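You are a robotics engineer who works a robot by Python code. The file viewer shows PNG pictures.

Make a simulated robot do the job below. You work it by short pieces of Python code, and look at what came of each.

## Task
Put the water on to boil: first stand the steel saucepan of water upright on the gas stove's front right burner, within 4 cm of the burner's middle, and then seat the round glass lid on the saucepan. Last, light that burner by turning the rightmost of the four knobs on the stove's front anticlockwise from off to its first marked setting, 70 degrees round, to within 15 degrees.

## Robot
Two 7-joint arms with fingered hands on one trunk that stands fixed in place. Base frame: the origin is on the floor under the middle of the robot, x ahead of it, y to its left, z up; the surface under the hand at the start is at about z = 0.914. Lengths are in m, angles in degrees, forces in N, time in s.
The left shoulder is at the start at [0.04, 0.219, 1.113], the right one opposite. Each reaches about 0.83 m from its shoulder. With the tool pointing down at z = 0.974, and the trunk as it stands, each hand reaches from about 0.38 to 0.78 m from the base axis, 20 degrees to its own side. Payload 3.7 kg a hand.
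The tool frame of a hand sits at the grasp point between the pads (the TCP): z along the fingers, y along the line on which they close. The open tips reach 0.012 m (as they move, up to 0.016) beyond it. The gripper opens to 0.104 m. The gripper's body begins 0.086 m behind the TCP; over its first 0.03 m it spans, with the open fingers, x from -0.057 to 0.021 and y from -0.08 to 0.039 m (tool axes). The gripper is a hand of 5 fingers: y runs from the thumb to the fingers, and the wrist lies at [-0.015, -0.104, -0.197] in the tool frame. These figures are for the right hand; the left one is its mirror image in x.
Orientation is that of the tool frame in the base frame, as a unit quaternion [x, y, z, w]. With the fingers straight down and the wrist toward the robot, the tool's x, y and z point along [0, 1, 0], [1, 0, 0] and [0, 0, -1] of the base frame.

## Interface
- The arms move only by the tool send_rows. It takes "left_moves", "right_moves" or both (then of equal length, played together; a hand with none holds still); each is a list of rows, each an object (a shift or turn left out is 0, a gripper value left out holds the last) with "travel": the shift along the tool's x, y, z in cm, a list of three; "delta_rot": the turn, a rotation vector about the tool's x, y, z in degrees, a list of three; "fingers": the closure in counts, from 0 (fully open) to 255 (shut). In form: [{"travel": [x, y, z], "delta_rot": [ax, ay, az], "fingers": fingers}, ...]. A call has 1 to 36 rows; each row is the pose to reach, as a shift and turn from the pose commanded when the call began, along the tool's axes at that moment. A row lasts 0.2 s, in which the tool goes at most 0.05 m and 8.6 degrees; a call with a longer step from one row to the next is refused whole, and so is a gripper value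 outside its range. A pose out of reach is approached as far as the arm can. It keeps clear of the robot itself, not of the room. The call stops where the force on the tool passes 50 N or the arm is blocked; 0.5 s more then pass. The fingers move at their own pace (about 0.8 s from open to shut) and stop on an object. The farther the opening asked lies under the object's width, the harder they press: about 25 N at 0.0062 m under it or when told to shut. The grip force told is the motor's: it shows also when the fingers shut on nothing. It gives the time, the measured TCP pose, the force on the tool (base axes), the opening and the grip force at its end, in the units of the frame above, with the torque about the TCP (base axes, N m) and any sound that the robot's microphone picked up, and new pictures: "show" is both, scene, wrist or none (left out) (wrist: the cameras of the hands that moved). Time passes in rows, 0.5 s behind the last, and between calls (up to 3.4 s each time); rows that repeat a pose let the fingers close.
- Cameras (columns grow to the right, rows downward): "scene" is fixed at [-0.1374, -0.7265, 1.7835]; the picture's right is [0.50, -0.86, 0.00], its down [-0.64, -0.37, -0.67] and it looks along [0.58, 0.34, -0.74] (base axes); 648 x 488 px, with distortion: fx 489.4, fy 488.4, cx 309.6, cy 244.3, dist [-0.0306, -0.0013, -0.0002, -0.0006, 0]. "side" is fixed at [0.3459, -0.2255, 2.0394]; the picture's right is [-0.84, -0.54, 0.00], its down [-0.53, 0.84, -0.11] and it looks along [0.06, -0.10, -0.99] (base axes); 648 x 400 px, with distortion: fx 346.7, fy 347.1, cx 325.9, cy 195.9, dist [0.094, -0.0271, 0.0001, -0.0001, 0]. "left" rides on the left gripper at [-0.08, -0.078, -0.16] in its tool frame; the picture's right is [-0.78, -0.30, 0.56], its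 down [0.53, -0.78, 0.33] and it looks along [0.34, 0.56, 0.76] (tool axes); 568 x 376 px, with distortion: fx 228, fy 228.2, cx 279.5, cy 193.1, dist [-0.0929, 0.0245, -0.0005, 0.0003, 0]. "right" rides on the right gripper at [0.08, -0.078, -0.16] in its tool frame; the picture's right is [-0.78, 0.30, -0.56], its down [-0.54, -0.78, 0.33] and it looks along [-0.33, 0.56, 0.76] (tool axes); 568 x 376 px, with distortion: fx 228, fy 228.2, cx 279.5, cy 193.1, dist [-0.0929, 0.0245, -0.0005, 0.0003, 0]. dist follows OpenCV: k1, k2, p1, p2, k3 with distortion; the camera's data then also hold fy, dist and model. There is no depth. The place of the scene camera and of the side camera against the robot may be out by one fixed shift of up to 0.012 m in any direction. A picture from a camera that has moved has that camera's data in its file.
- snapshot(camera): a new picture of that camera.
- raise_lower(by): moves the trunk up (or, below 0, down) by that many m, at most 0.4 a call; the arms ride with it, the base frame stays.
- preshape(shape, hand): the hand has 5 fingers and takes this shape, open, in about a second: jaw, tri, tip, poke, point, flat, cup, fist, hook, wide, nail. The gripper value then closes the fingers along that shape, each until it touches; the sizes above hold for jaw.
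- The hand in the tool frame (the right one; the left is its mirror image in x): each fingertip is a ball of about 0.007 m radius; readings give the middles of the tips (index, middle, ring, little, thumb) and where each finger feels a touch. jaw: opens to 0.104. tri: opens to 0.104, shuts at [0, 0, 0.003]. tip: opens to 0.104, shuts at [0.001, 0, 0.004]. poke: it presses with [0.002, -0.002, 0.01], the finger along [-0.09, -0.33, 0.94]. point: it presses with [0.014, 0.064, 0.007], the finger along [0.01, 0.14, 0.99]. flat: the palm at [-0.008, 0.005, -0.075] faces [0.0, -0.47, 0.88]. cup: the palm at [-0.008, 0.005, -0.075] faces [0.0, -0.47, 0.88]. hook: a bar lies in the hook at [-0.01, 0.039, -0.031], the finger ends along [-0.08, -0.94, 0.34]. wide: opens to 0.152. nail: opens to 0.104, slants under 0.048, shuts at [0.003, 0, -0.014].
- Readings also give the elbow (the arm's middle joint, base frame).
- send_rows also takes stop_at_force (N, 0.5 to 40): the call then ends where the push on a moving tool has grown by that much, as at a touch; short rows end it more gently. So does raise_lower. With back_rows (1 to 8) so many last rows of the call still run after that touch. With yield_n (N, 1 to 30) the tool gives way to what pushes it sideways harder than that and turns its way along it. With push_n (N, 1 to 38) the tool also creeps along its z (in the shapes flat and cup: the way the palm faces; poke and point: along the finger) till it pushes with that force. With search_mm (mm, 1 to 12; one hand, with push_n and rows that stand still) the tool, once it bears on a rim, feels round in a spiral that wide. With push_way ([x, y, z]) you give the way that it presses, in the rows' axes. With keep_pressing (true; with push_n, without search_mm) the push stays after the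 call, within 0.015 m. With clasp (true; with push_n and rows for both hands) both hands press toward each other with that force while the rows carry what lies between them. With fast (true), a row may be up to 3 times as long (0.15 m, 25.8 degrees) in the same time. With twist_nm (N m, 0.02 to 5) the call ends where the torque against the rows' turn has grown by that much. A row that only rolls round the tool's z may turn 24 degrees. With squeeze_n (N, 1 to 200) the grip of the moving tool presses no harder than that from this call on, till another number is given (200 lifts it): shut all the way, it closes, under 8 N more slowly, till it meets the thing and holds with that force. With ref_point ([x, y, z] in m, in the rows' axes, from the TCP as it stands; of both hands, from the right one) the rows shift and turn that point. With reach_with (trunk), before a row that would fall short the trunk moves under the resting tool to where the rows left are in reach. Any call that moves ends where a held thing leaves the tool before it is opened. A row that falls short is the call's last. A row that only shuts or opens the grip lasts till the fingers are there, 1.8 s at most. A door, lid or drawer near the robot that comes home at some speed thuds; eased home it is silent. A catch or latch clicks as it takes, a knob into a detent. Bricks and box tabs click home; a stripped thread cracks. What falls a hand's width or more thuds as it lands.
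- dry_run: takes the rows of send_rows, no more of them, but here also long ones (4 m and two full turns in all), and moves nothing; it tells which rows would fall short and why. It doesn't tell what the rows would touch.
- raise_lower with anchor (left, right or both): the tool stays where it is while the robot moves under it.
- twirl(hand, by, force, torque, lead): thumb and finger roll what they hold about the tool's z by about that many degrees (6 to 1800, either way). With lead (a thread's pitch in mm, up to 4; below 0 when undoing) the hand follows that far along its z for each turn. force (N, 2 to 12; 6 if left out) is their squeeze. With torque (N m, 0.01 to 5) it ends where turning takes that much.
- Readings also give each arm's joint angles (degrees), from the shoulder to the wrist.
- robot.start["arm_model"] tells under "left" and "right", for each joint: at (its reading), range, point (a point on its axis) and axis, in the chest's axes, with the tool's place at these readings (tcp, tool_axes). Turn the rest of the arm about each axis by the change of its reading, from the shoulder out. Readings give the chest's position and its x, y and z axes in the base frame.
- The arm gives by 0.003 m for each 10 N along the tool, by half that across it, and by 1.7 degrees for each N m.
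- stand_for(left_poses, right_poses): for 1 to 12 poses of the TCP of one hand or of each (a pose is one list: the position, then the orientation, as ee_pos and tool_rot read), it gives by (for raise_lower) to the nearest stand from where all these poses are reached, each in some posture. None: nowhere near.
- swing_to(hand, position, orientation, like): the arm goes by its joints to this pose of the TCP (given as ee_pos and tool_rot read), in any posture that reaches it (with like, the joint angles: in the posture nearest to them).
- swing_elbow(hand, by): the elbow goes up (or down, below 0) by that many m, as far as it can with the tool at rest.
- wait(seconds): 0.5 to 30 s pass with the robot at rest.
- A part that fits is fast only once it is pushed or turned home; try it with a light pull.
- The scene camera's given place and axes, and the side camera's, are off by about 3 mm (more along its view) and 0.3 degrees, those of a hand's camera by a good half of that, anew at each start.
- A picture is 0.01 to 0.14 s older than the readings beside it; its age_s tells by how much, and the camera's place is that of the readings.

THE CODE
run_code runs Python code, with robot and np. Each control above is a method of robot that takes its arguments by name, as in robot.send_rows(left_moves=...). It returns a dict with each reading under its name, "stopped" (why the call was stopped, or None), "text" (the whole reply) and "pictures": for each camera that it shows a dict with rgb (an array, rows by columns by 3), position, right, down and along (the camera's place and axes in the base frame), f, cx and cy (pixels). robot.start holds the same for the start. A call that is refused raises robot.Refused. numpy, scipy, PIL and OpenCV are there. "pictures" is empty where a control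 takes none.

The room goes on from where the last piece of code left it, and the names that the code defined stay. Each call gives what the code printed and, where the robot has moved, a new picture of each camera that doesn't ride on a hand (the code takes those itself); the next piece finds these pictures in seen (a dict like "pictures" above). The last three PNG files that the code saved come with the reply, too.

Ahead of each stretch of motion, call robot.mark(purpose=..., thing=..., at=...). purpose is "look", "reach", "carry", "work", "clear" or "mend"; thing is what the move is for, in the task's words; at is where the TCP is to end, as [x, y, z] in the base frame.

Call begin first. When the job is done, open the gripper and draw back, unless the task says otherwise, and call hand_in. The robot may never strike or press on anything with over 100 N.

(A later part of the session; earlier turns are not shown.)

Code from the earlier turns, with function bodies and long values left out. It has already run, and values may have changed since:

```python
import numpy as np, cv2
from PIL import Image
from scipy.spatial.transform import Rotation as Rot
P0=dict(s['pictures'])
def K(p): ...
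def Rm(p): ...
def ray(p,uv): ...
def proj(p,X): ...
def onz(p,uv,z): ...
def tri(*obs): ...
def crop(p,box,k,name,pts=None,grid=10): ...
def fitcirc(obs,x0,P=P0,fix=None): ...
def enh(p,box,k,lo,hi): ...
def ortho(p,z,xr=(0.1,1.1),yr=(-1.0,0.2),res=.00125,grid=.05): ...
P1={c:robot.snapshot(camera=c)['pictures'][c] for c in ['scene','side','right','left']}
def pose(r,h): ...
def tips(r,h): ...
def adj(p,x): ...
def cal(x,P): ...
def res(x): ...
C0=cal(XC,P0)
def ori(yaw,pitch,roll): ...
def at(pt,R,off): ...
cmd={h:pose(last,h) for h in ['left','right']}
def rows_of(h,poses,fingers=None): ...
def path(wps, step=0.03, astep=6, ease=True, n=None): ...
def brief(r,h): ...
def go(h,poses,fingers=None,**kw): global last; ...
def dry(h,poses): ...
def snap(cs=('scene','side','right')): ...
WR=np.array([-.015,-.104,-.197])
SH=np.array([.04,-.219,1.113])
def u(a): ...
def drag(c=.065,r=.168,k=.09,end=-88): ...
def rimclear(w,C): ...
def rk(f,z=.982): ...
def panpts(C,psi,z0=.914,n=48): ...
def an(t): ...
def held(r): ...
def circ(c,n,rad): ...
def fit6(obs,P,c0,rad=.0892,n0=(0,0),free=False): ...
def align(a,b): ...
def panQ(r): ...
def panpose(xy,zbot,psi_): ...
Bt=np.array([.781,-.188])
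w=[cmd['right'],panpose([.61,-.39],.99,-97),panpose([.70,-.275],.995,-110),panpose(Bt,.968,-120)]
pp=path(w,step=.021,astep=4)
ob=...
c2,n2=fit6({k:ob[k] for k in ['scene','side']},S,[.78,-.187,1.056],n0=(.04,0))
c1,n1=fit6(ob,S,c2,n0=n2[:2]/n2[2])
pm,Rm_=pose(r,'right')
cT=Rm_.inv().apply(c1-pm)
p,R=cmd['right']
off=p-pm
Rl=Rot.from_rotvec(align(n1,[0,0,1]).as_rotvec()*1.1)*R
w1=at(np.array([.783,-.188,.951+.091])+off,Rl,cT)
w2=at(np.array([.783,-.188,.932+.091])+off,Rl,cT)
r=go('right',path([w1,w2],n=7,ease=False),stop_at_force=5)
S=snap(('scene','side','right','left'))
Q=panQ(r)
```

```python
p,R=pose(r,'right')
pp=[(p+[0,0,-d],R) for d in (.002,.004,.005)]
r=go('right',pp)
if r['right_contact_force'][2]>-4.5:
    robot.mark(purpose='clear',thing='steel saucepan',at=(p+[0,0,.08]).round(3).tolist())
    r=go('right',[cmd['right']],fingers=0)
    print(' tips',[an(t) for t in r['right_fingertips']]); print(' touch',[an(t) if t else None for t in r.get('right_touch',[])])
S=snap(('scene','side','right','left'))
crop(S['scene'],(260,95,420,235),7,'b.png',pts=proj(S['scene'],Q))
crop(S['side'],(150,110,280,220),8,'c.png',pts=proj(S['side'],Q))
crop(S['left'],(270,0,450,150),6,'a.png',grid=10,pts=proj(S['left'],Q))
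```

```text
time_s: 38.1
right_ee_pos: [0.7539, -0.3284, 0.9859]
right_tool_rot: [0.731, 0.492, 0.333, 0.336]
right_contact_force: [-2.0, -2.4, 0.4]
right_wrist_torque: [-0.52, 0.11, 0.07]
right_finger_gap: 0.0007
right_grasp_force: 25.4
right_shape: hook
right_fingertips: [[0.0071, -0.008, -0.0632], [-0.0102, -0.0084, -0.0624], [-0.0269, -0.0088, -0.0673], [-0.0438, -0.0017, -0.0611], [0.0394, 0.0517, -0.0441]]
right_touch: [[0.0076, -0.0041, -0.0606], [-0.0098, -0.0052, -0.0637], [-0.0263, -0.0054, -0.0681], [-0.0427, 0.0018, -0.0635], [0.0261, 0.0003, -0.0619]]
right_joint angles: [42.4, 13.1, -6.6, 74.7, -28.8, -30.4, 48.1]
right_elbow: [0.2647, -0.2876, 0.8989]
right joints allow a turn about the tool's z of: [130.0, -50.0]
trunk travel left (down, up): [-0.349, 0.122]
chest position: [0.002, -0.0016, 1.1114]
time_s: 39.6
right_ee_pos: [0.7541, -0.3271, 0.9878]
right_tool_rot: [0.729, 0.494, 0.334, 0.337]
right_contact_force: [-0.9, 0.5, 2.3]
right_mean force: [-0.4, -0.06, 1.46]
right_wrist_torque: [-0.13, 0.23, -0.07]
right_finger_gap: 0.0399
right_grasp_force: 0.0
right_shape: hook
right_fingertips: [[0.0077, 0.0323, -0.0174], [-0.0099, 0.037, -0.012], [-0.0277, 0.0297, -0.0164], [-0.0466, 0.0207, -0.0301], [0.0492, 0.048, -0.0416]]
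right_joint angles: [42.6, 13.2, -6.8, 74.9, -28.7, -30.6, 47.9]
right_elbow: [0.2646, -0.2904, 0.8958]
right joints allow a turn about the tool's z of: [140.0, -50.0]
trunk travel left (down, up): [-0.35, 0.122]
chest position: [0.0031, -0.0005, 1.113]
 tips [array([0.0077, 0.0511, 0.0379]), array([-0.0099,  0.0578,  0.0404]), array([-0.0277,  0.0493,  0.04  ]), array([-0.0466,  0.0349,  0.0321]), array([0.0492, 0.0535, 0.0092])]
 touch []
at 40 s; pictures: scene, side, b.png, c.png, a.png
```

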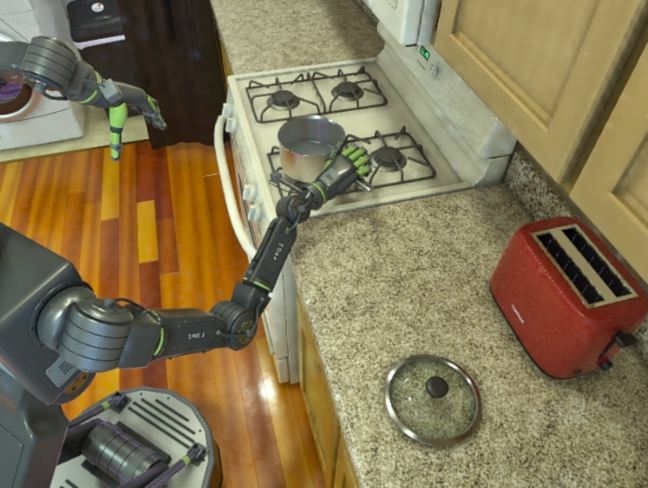

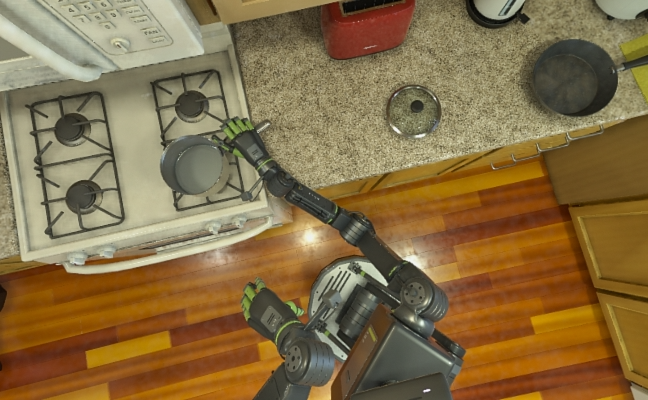

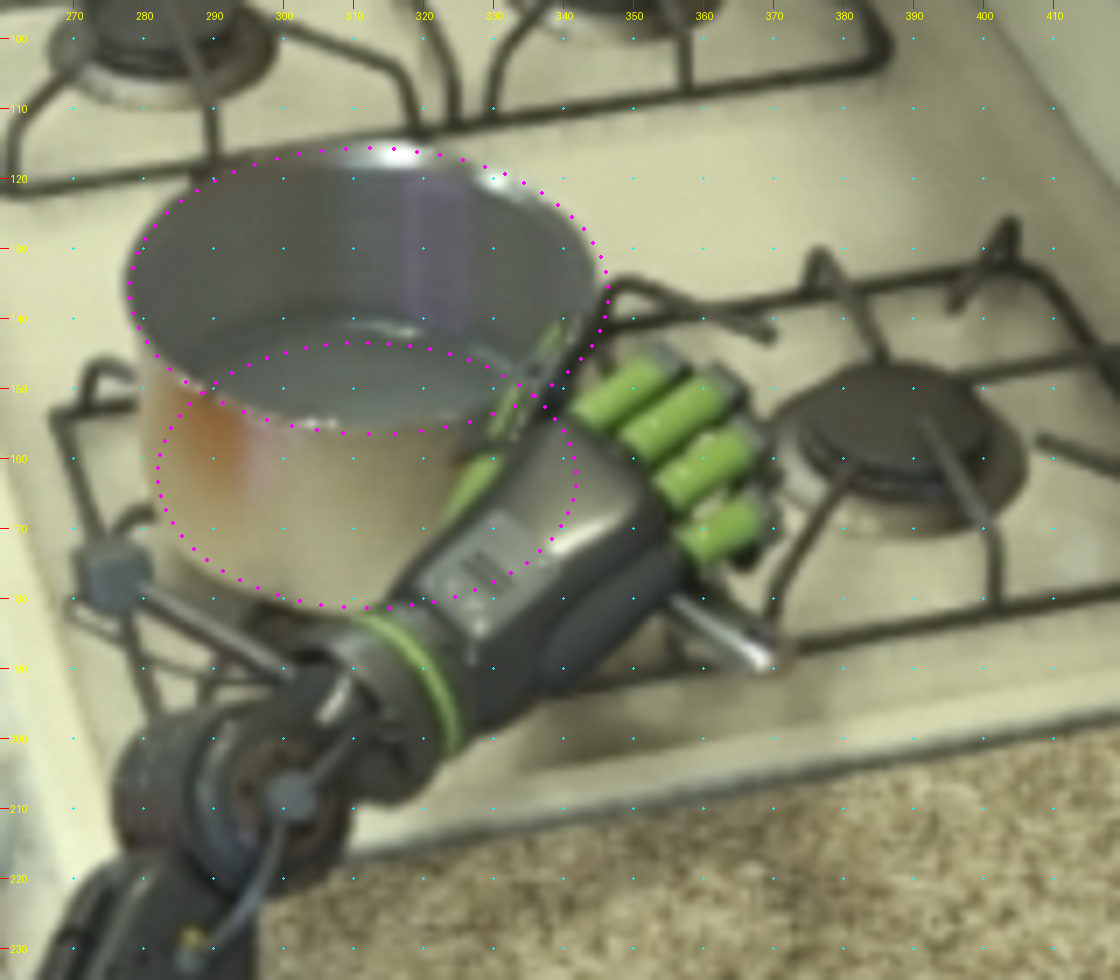

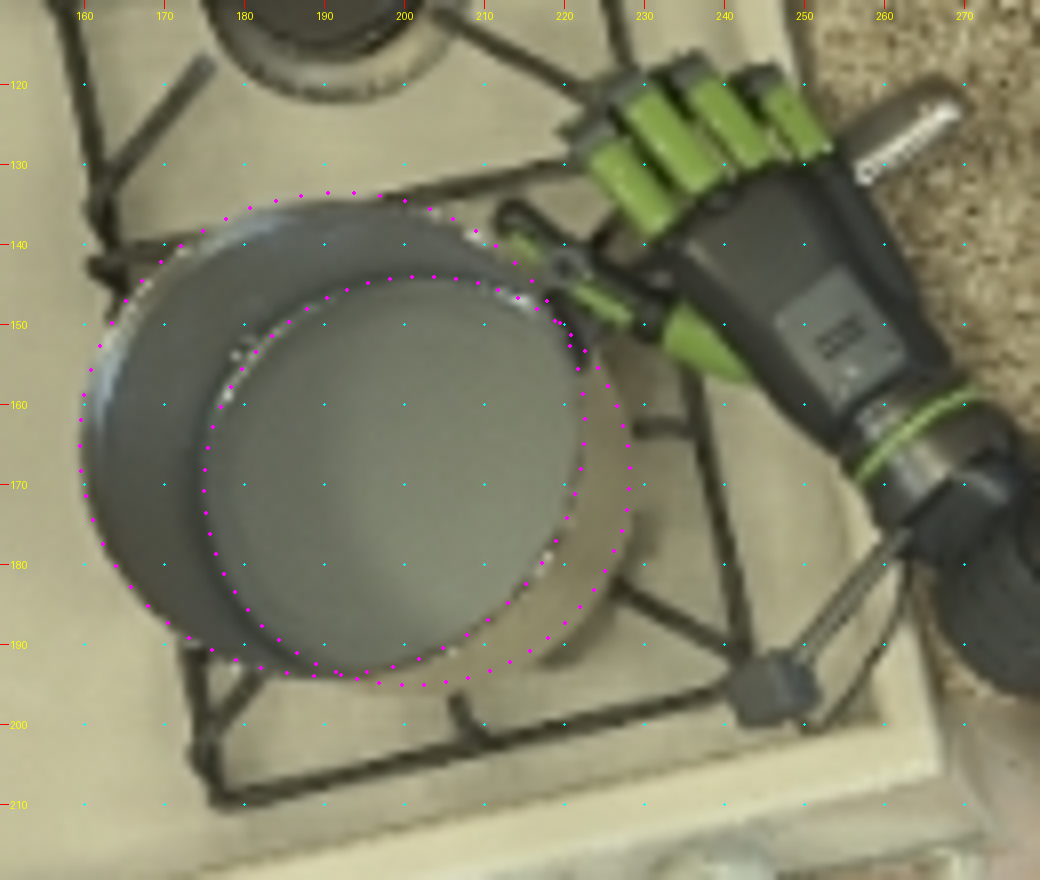

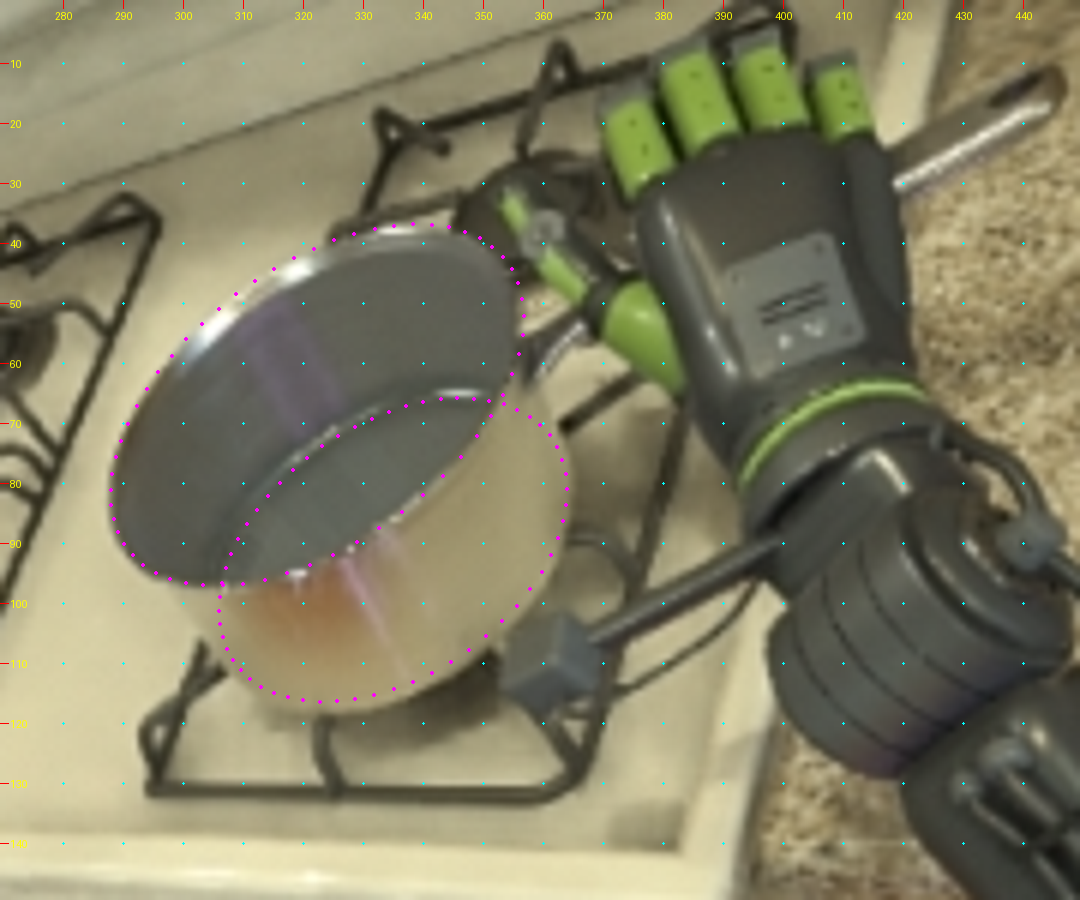

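```python
kn={'scene':[(425.5,386),(428,379),(436,375.8),(444,379),(448,387),(445,394.5),(438,397.5),(429,393.5)],
'side':[(410.3,106),(412,101.5),(416.5,99.3),(421,101),(423,105.5),(421,110),(416.5,112),(412,110.3)],
'right':[(343.5,369),(346,367),(349.5,366.3),(353,367.3),(356,370),(358,375)]}
print(fitcirc(kn,[.314,-.72,.963,.02],P=C0))
Lc=np.array([.3137,-.7198])
Z=[0,0,1.]
Q=np.vstack([circ(np.array([*Lc,.962]),Z,.0195)[::20],circ(np.array([*Lc,.942]),Z,.011)[::30]])
W=Image.new('RGB',(1320,660))
W.paste(crop(C0['right'],(322,346,366,376),15,None,pts=proj(C0['right'],Q),grid=0),(0,0))
e=dict(C0['scene']); e['rgb']=np.clip(np.mean([P0['scene']['rgb'],P1['scene']['rgb'],S['scene']['rgb']],0)*2,0,255).astype(np.uint8)
W.paste(crop(e,(415,366,459,410),15,None,pts=proj(e,Q),grid=0),(660,0)); W.save('a.png')
Pc=np.array([.7805,-.188])
for yaw,pi,ro in [(29,12,20),(23,12,15),(15,16,10),(8,20,0),(35,8,25)]:
    for z in (1.10,):
        w=(np.array([*Pc,z]),ori(yaw,pi,ro)); print(yaw,pi,ro,np.linalg.norm(w[0]+w[1].apply(WR)-SH).round(3)); 
        print(robot.dry_run(right_moves=rows_of('right',[w]))['text'].split('\n')[0])
```

```text
(array([ 0.3132, -0.7198,  0.9667,  0.0204]), np.float64(0.0011507800341561878))
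29 12 20 0.674
right hand would fall short: row 1 (row 1: the arm is stretched; short by 0.04 m and 16.0 degrees; no clear posture reaches the last pose from here; with reach_with the robot looks for a place from which the rows are in reach)
23 12 15 0.654
right hand would fall short: row 1 (row 1: the arm is stretched; short by 0.03 m and 10.0 degrees; no clear posture reaches the last pose from here; it does with the tool turned by [-12.0, -26.0, -9.0] degrees about the base axes; with reach_with the robot looks for a place from which the rows are in reach)
15 16 10 0.621
right hand would fall short: row 1 (row 1: the arm is stretched; short by 0.009 m and 3.0 degrees; the last pose is in reach with the trunk moved by 0.05 m; with reach_with the robot looks for a place from which the rows are in reach)
8 20 0 0.595
every row is in reach
35 8 25 0.71
right hand would fall short: row 1 (row 1: the arm is stretched; short by 0.056 m and 24.0 degrees; no clear posture reaches the last pose from here; with reach_with the robot looks for a place from which the rows are in reach)
at 40 s; pictures: scene, side, a.png
```

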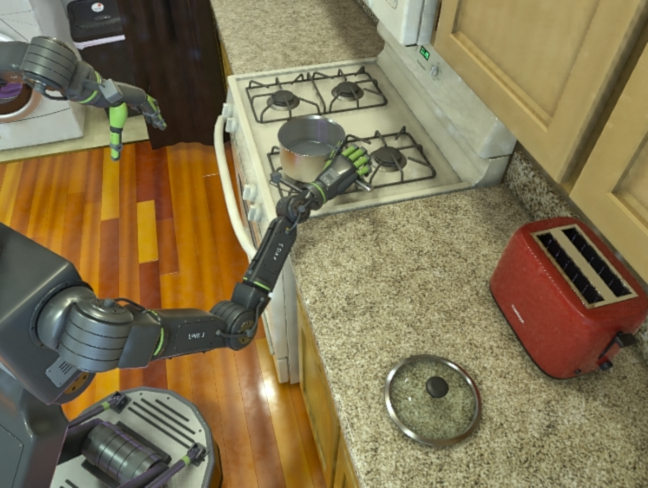

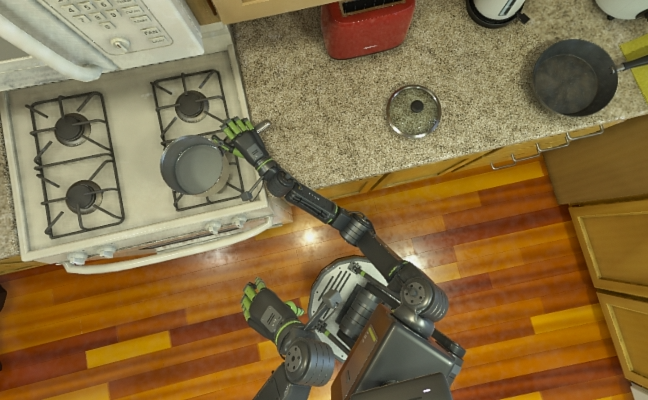

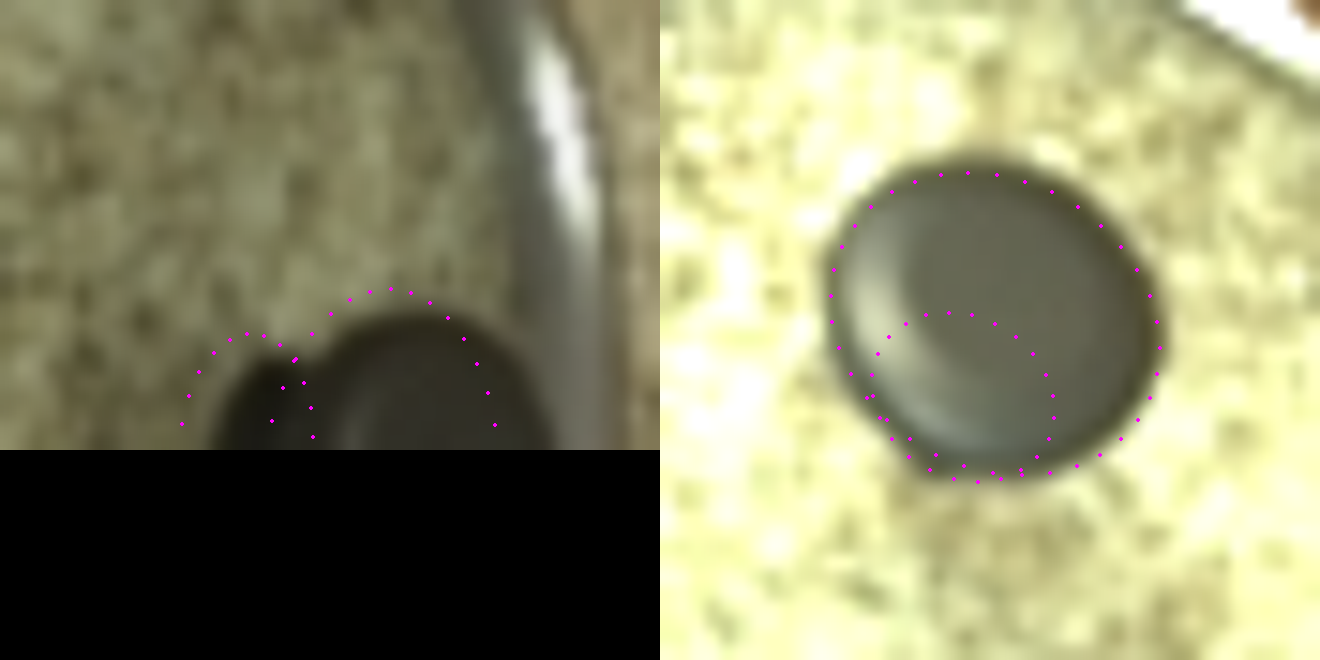

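```python
tipH,e=tri((S['side'],(267.5,122)),(S['left'],(444,14))); print(tipH,e)
hd=(tipH[:2]-Pc)/np.linalg.norm(tipH[:2]-Pc); print('psi',np.degrees(np.arctan2(hd[1],hd[0])))
lat=(tips(r,'right')[:,:2]-Pc)@np.array([-hd[1],hd[0]]); print('tips beside handle',lat)
if lat[:4].min()>.024:
    p,R=pose(r,'right')
    robot.mark(purpose='clear',thing='steel saucepan',at=(p+[0,0,.10]).round(3).tolist())
    r=robot.raise_lower(by=.10); last=r; print(r['text'])
    cmd={h:pose(r,h) for h in ['left','right']}
    SH=np.array([.04,-.219,1.213])
```

```text
[ 0.6636 -0.4129  1.0311] [[0.3, -0.1], [-0.7, 0.2]]
psi -117.46411603564863
tips beside handle [0.0438 0.054  0.0495 0.0368 0.026 ]
time_s: 41.4
left_ee_pos: [0.3578, -0.0504, 1.3313]
left_tool_rot: [0.706, 0.708, 0.0, -0.001]
left_contact_force: [0.5, 0.1, -0.2]
left_wrist_torque: [-0.01, 0.01, 0.0]
left_finger_gap: 0.1034
left_grasp_force: 0.0
left_shape: jaw
left_fingertips: [[-0.0055, 0.0581, 0.0032], [0.011, 0.0587, 0.0037], [0.028, 0.0601, -0.0005], [0.0431, 0.0565, -0.019], [0.0005, -0.0588, 0.002]]
left_joint angles: [135.2, 8.2, -76.2, 90.8, -81.4, 104.8, -95.3]
left_elbow: [0.259, 0.2467, 1.4424]
right_ee_pos: [0.7553, -0.3291, 1.0831]
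right_tool_rot: [0.731, 0.493, 0.332, 0.336]
right_contact_force: [-0.4, 1.2, 0.2]
right_wrist_torque: [0.01, 0.02, 0.0]
right_finger_gap: 0.0398
right_grasp_force: 0.0
right_shape: hook
right_fingertips: [[0.0077, 0.0323, -0.0174], [-0.0099, 0.037, -0.012], [-0.029, 0.0313, -0.0167], [-0.0461, 0.0216, -0.0312], [0.0497, 0.0474, -0.0426]]
right_joint angles: [42.2, 13.1, -6.5, 74.9, -28.9, -30.3, 48.1]
right_elbow: [0.2648, -0.2899, 0.9968]
trunk travel left (down, up): [-0.45, 0.022]
chest position: [0.0035, -0.0012, 1.2121]
chest axes: [[1.0, 0.0, -0.0029], [0.0, 1.0, 0.001], [0.0029, -0.001, 1.0]]
at 41 s; pictures: scene, side
```

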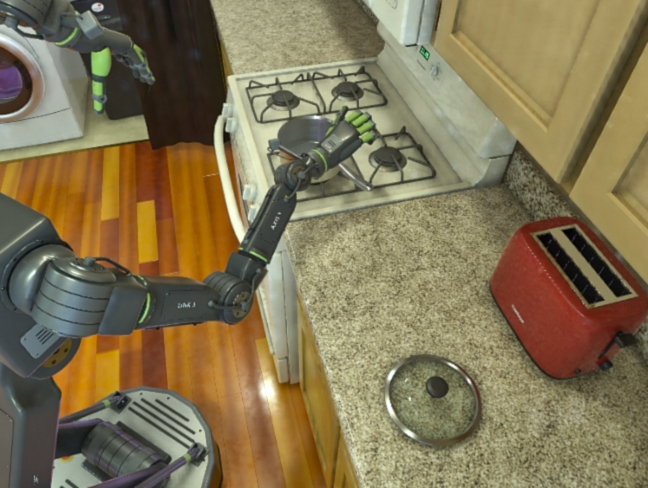

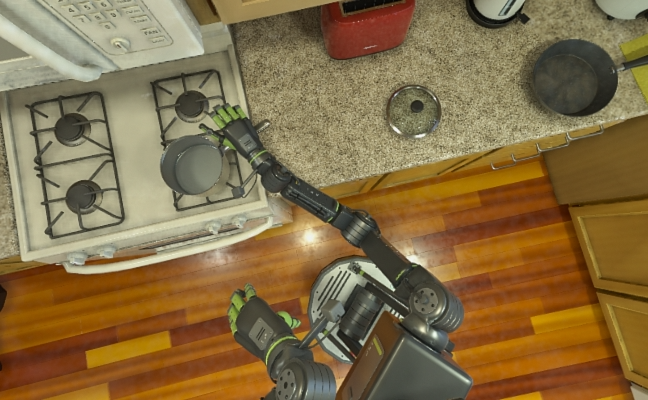

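```python
Rk=ori(-35,11,14)
hov=(np.array([*Lc,1.02]),Rk)
w=[cmd['right'],(np.array([.60,-.46,1.10]),ori(-31,40,12)),(np.array([.40,-.65,1.075]),ori(-34,18,14)),hov]
pp=path(w,step=.038,astep=6)
print(len(pp)); d=dry('right',pp)
if 'every row' in d['text']:
    robot.mark(purpose='reach',thing='round glass lid',at=[*Lc.round(3).tolist(),.96])
    r=go('right',pp)
    r=robot.preshape(shape='tri',hand='right'); last=r; brief(r,'right')
    S=snap()
    Q=np.vstack([circ(np.array([*Lc,.964]),Z,.020)[::30],circ(np.array([*Lc,.943]),Z,.0115)[::40],circ(np.array([*Lc,.9234]),Z,.0897)[::15],tips(r,'right')])
    crop(S['right'],(130,120,400,376),4,'a.png',grid=20,pts=proj(S['right'],Q))
    crop(S['scene'],(340,290,500,460),6,'b.png',pts=proj(S['scene'],Q))
```

```text
18
every row is in reach
right fingertips at the last pose, as now bent (base frame): [[0.338, -0.735, 1.044], [0.333, -0.751, 1.035], [0.317, -0.762, 1.034], [0.295, -0.772, 1.042], [0.366, -0.712, 1.081]]
time_s: 45.5
right_ee_pos: [0.3109, -0.7191, 1.0206]
right_tool_rot: [0.881, 0.447, 0.154, 0.028]
right_contact_force: [0.4, 0.8, -0.2]
right_wrist_torque: [0.03, 0.01, 0.01]
right_finger_gap: 0.0398
right_grasp_force: 0.1
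right_shape: hook
right_fingertips: [[0.0077, 0.0323, -0.0174], [-0.0099, 0.037, -0.012], [-0.029, 0.0313, -0.0167], [-0.0461, 0.0216, -0.0312], [0.0497, 0.0474, -0.0426]]
right_joint angles: [-2.1, 50.1, 66.7, 83.5, 51.8, -84.7, -8.9]
right_elbow: [0.0401, -0.4728, 1.0228]
right joints allow a turn about the tool's z of: [90.0, -70.0]
trunk travel left (down, up): [-0.45, 0.022]
chest position: [0.0004, -0.0039, 1.2129]
stopped: None  t 46.4
   right_ee_pos [0.3114, -0.7195, 1.021]
   right_tool_rot [0.881, 0.447, 0.153, 0.028]
   right_contact_force [0.4, -0.6, 0.6]
   right_wrist_torque [0.02, -0.01, 0.0]
   right_finger_gap 0.0988
   right_grasp_force 0.1
   right_shape tri
   right_fingertips [[0.0092, 0.0584, 0.0032], [-0.0089, 0.0568, 0.0042], [-0.0237, -0.0071, -0.053], [-0.0366, -0.0076, -0.0561], [0.0066, -0.0548, 0.0038]]
   right_joint angles [-2.0, 50.2, 66.5, 83.5, 51.8, -84.6, -8.9]
   right_elbow [0.0428, -0.4731, 1.0225]
   chest position [0.0003, -0.0039, 1.2129]
at 46 s; pictures: scene, side, a.png, b.png
```

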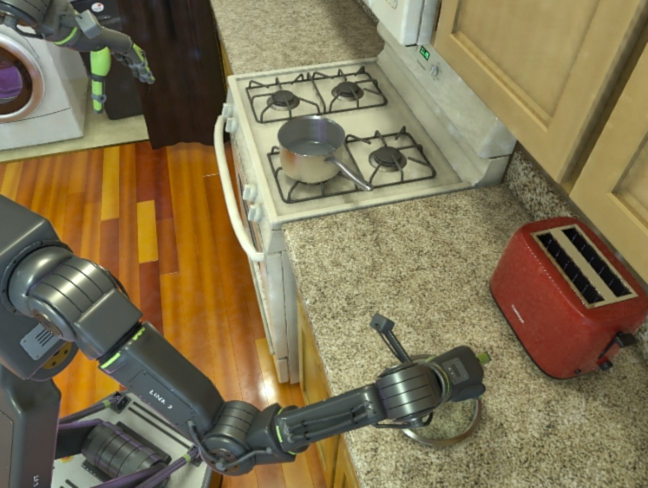

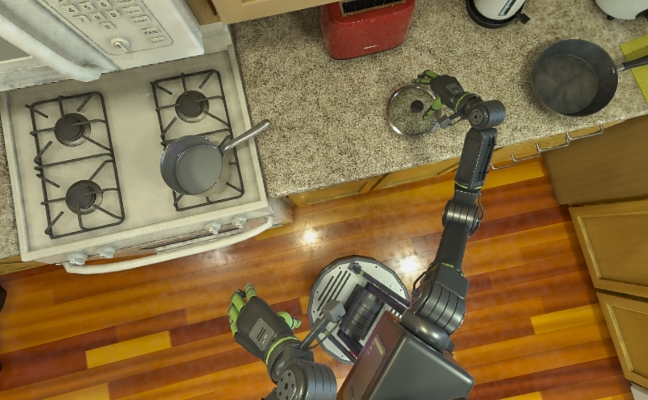

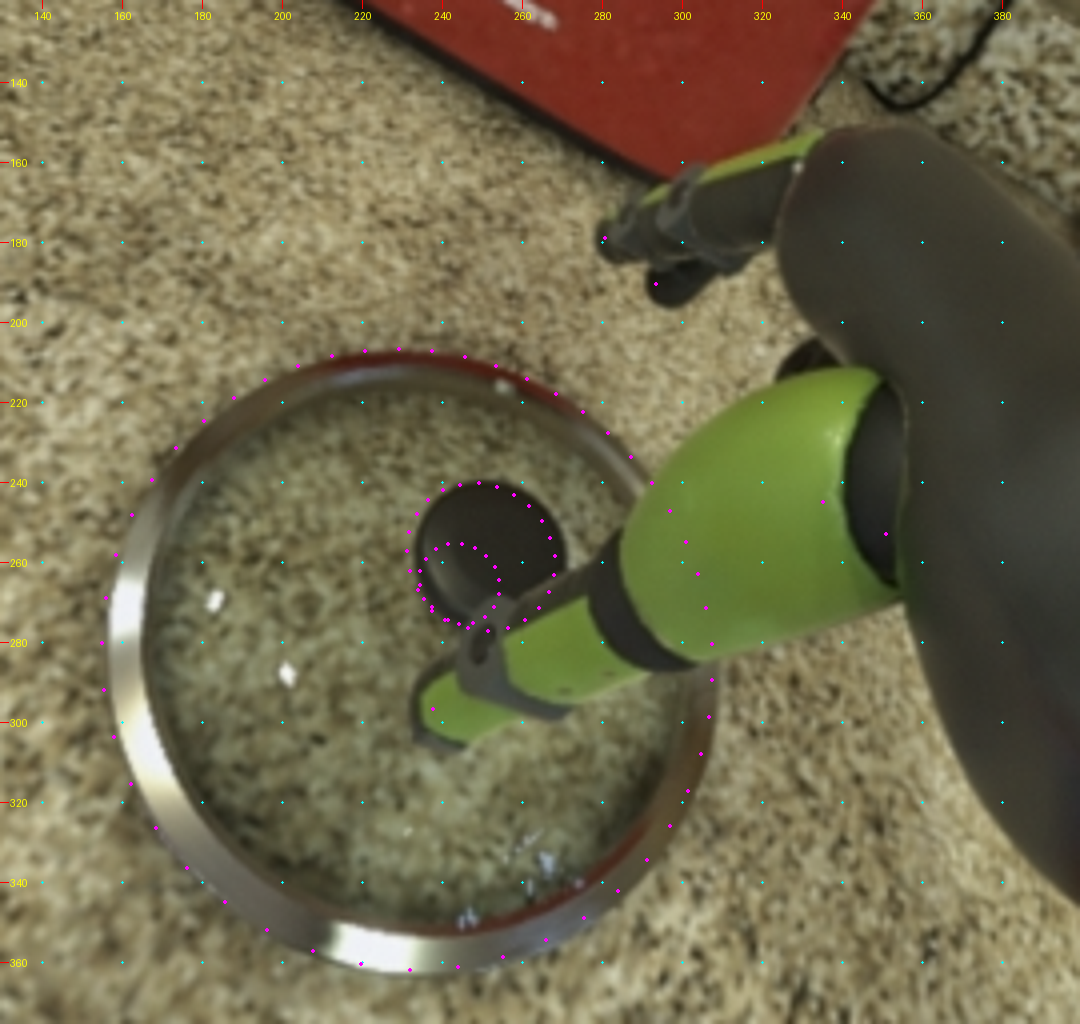

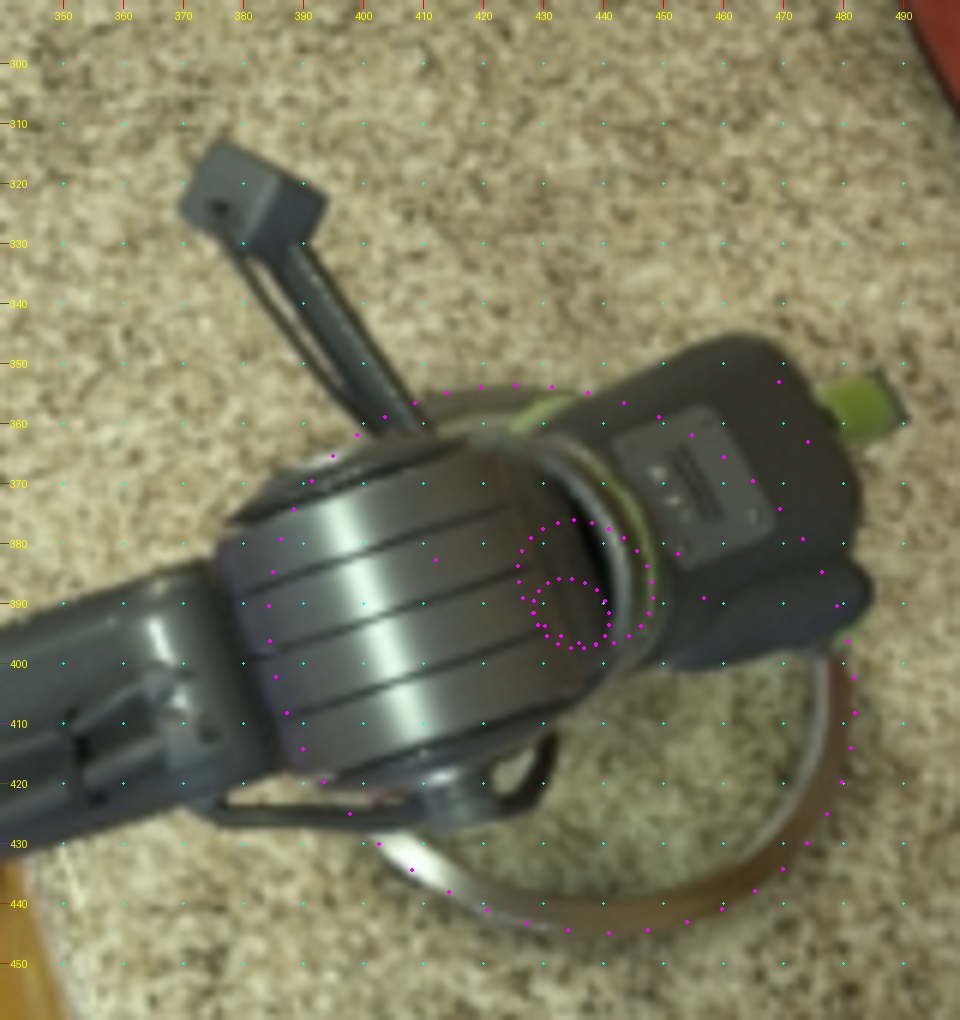

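```python
Sfree=snap(('scene','side','left'))
off=cmd['right'][0]-pose(r,'right')[0]; print(off)
KT=np.array([.001,0,.007])
gk=at(np.array([*Lc,.9595])+off,Rk,KT)
pp=path([cmd['right'],gk],n=6)
r=go('right',pp,fingers=[20,45,70,85,90,90])
print(tips(r,'right'))
S=snap()
Q=np.vstack([circ(np.array([*Lc,.964]),Z,.020)[::30],tips(r,'right')])
crop(S['right'],(190,140,390,320),5,'a.png',grid=20,pts=proj(S['right'],Q))
```

```text
[ 0.0023 -0.0003 -0.001 ]
time_s: 48.6
right_ee_pos: [0.3141, -0.7225, 0.9658]
right_tool_rot: [0.881, 0.447, 0.153, 0.028]
right_contact_force: [-0.3, 0.1, -0.2]
right_wrist_torque: [0.0, -0.01, 0.02]
right_finger_gap: 0.0662
right_grasp_force: 0.1
right_shape: tri
right_fingertips: [[0.008, 0.0407, 0.0038], [-0.0087, 0.04, 0.0039], [-0.0253, -0.0065, -0.0552], [-0.0367, -0.0078, -0.062], [0.0003, -0.0419, 0.0027]]
right_joint angles: [-2.6, 45.0, 65.3, 81.1, 50.9, -78.6, -13.5]
right_elbow: [0.0383, -0.456, 1.0012]
right joints allow a turn about the tool's z of: [150.0, -60.0]
trunk travel left (down, up): [-0.45, 0.022]
chest position: [0.0003, -0.0038, 1.2129]
[[ 0.3514 -0.7402  0.9717]
 [ 0.3416 -0.753   0.9674]
 [ 0.2788 -0.7436  1.0109]
 [ 0.2694 -0.7525  1.0144]
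 [ 0.2824 -0.6969  0.9555]]
at 49 s; pictures: scene, side, a.png
```

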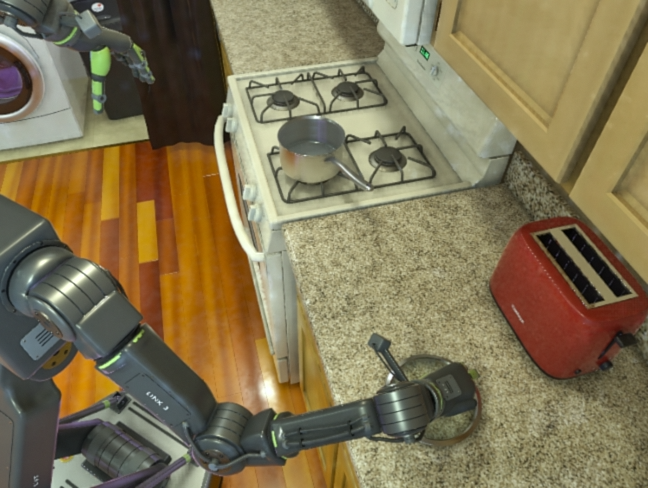

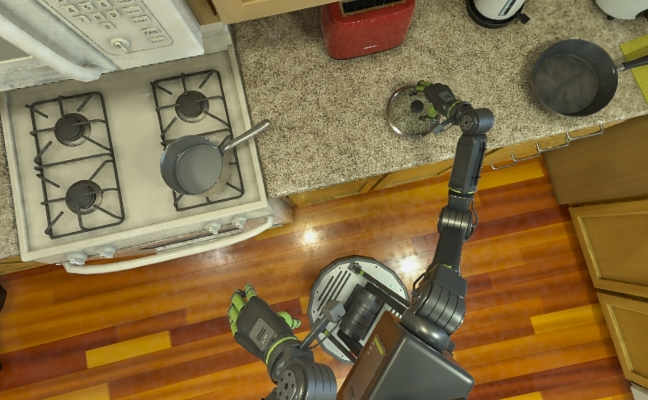

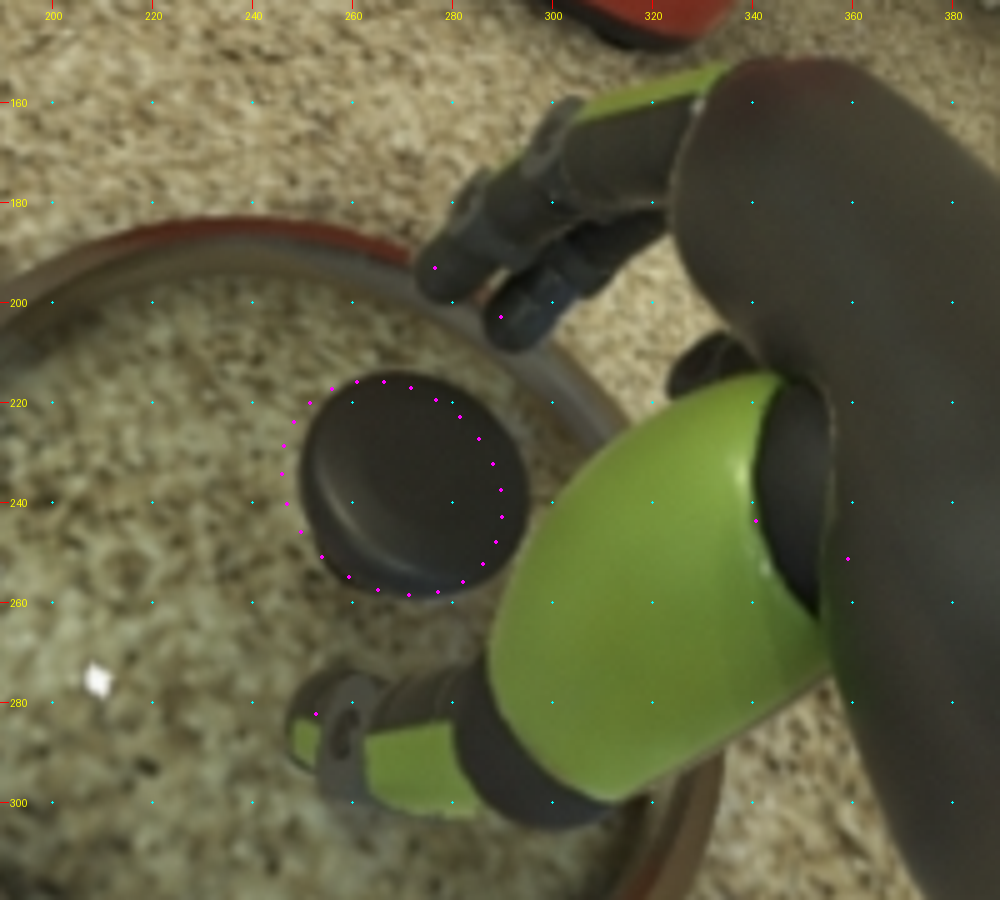

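```python
kn2={'right':[(249.5,235),(253,222),(260,215.5),(270,213.5),(282,217),(291,226),(295.5,240),(291,252),(283,258),(274,259.5),(262,256),(253,247)],'side':kn['side'],'scene':kn['scene']}
print(fitcirc(kn2,[.314,-.72,.965,.02],P={'right':S['right'],'side':C0['side'],'scene':C0['scene']}))
p,R=cmd['right']; p2=p+[0,0,-.0035]
r=go('right',[(p+[0,0,-.002],R),(p2,R),(p2,R),(p2,R),(p2,R),(p2,R)],fingers=[110,140,200,255,255,255])
print(tips(r,'right'))
S=snap()
Q=np.vstack([circ(np.array([*Lc,.966]),Z,.020)[::30],tips(r,'right')])
crop(S['right'],(190,140,390,320),5,'a.png',grid=20,pts=proj(S['right'],Q))
```

```text
(array([ 0.3127, -0.7205,  0.9676,  0.0207]), np.float64(0.0014905381738767268))
time_s: 51.1
right_ee_pos: [0.3133, -0.7219, 0.9629]
right_tool_rot: [0.882, 0.446, 0.151, 0.026]
right_contact_force: [-0.5, 1.1, 2.3]
right_mean force: [-1.01, 0.84, 2.84]
right_wrist_torque: [0.09, 0.2, -0.02]
right_finger_gap: 0.0272
right_grasp_force: 25.2
right_shape: tri
right_fingertips: [[0.0092, 0.0225, 0.0041], [-0.0089, 0.0209, 0.0045], [-0.0251, -0.0062, -0.0639], [-0.0359, -0.0069, -0.0699], [0.0006, -0.0238, 0.003]]
right_touch: [[0.0085, 0.0187, 0.002], [-0.0069, 0.0172, 0.0027], -, -, [-0.0012, -0.022, 0.0022]]
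right_joint angles: [-2.7, 44.9, 65.1, 81.0, 50.7, -78.5, -13.4]
right_elbow: [0.0397, -0.4545, 1.0032]
right joints allow a turn about the tool's z of: [150.0, -60.0]
trunk travel left (down, up): [-0.45, 0.022]
chest position: [-0.0, -0.0025, 1.2112]
[[ 0.3371 -0.7277  0.9653]
 [ 0.3259 -0.7411  0.9602]
 [ 0.276  -0.7438  1.0166]
 [ 0.2677 -0.7525  1.0195]
 [ 0.296  -0.7069  0.9559]]
at 51 s; pictures: scene, side, a.png
```

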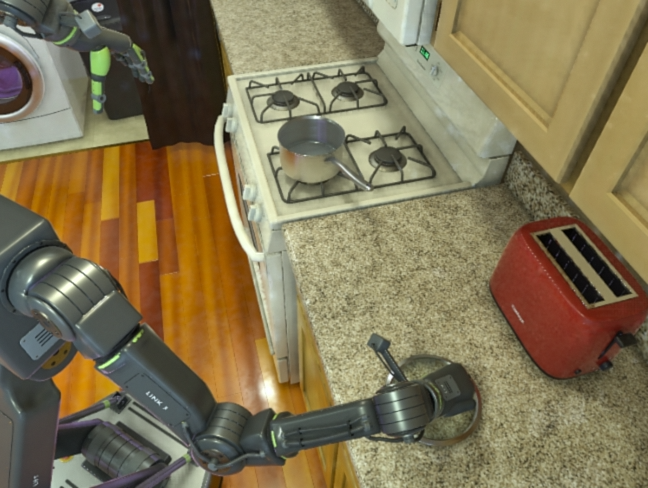

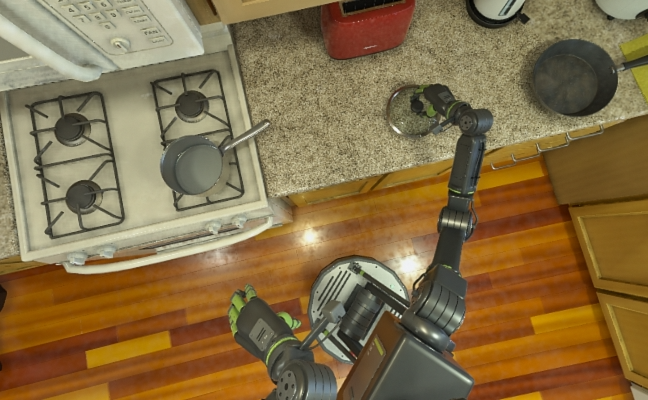

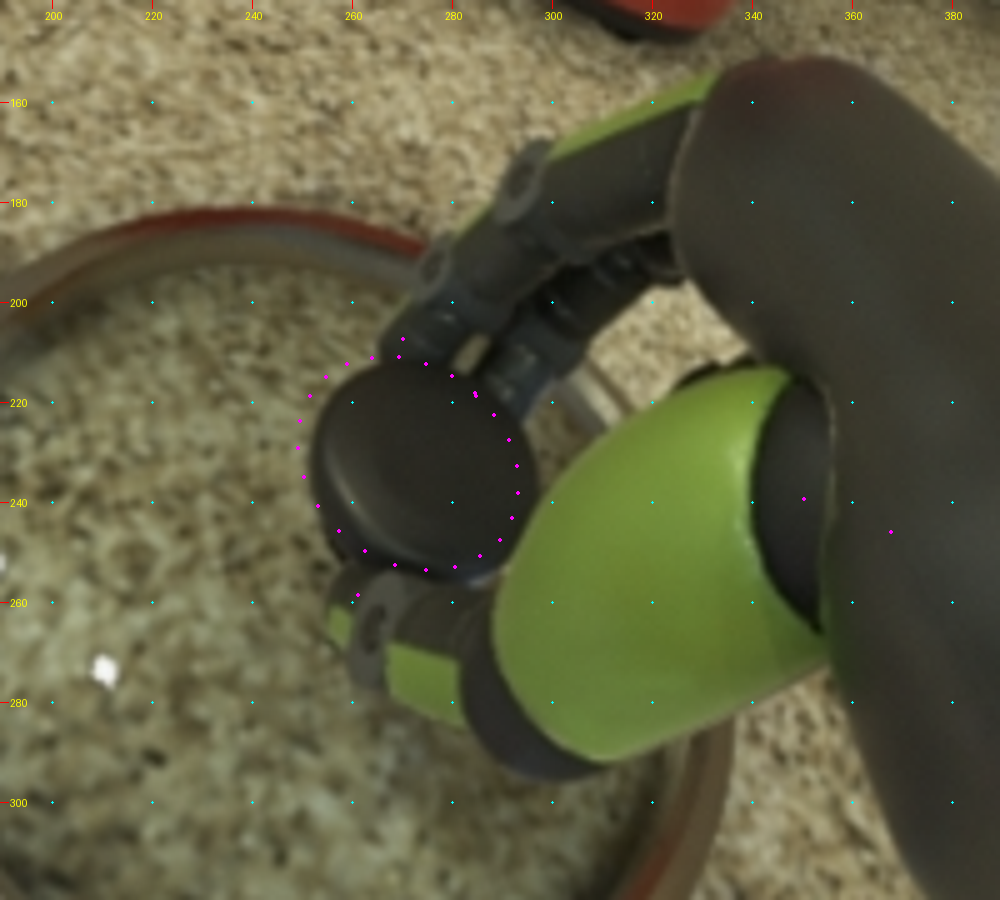

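```python
pm,Rm_=pose(r,'right')
lT=Rm_.inv().apply(np.array([*Lc,.9234])-pm); lnT=Rm_.inv().apply(Z)
p,R=cmd['right']
robot.mark(purpose='carry',thing='round glass lid',at=[.781,-.19,1.075])
w=[cmd['right'],(p+[.002,.002,.03],R),(p+[.05,.055,.10],R)]
r=go('right',path(w,step=.022))
S=snap()
def lidQ(r):
    p,R=pose(r,'right'); c=p+R.apply(lT); n=R.apply(lnT); print('lid predicted',c,n)
    return np.vstack([circ(c,n,.0897)[::12],circ(c+n*.043,n,.0205)[::40]])
Q=lidQ(r)
crop(S['right'],(110,150,390,376),4,'a.png',grid=20,pts=proj(S['right'],Q))
crop(S['scene'],(340,250,500,410),6,'b.png',pts=proj(S['scene'],Q))
crop(S['side'],(345,55,455,150),9,'c.png',pts=proj(S['side'],Q))
```

```text
time_s: 53.1
right_ee_pos: [0.3627, -0.6665, 1.0607]
right_tool_rot: [0.882, 0.446, 0.152, 0.028]
right_contact_force: [-0.5, 0.1, -2.7]
right_wrist_torque: [0.03, 0.01, 0.02]
right_finger_gap: 0.0268
right_grasp_force: 25.1
right_shape: tri
right_fingertips: [[0.0092, 0.0225, 0.0041], [-0.0088, 0.021, 0.0041], [-0.025, -0.0049, -0.0658], [-0.0377, -0.0052, -0.0708], [-0.0005, -0.0232, 0.0028]]
right_touch: [[0.008, 0.0184, 0.002], [-0.0071, 0.0165, 0.0034], -, -, [-0.0007, -0.0204, 0.0016]]
right_joint angles: [2.6, 51.7, 56.3, 93.8, 49.0, -87.9, 5.4]
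right_elbow: [0.0583, -0.4765, 1.0287]
right joints allow a turn about the tool's z of: [90.0, -90.0]
trunk travel left (down, up): [-0.45, 0.022]
chest position: [0.0021, -0.0046, 1.2127]
lid predicted [ 0.3632 -0.6645  1.0212] [-0.0035  0.0026  1.    ]
at 53 s; pictures: scene, side, a.png, b.png, c.png
```

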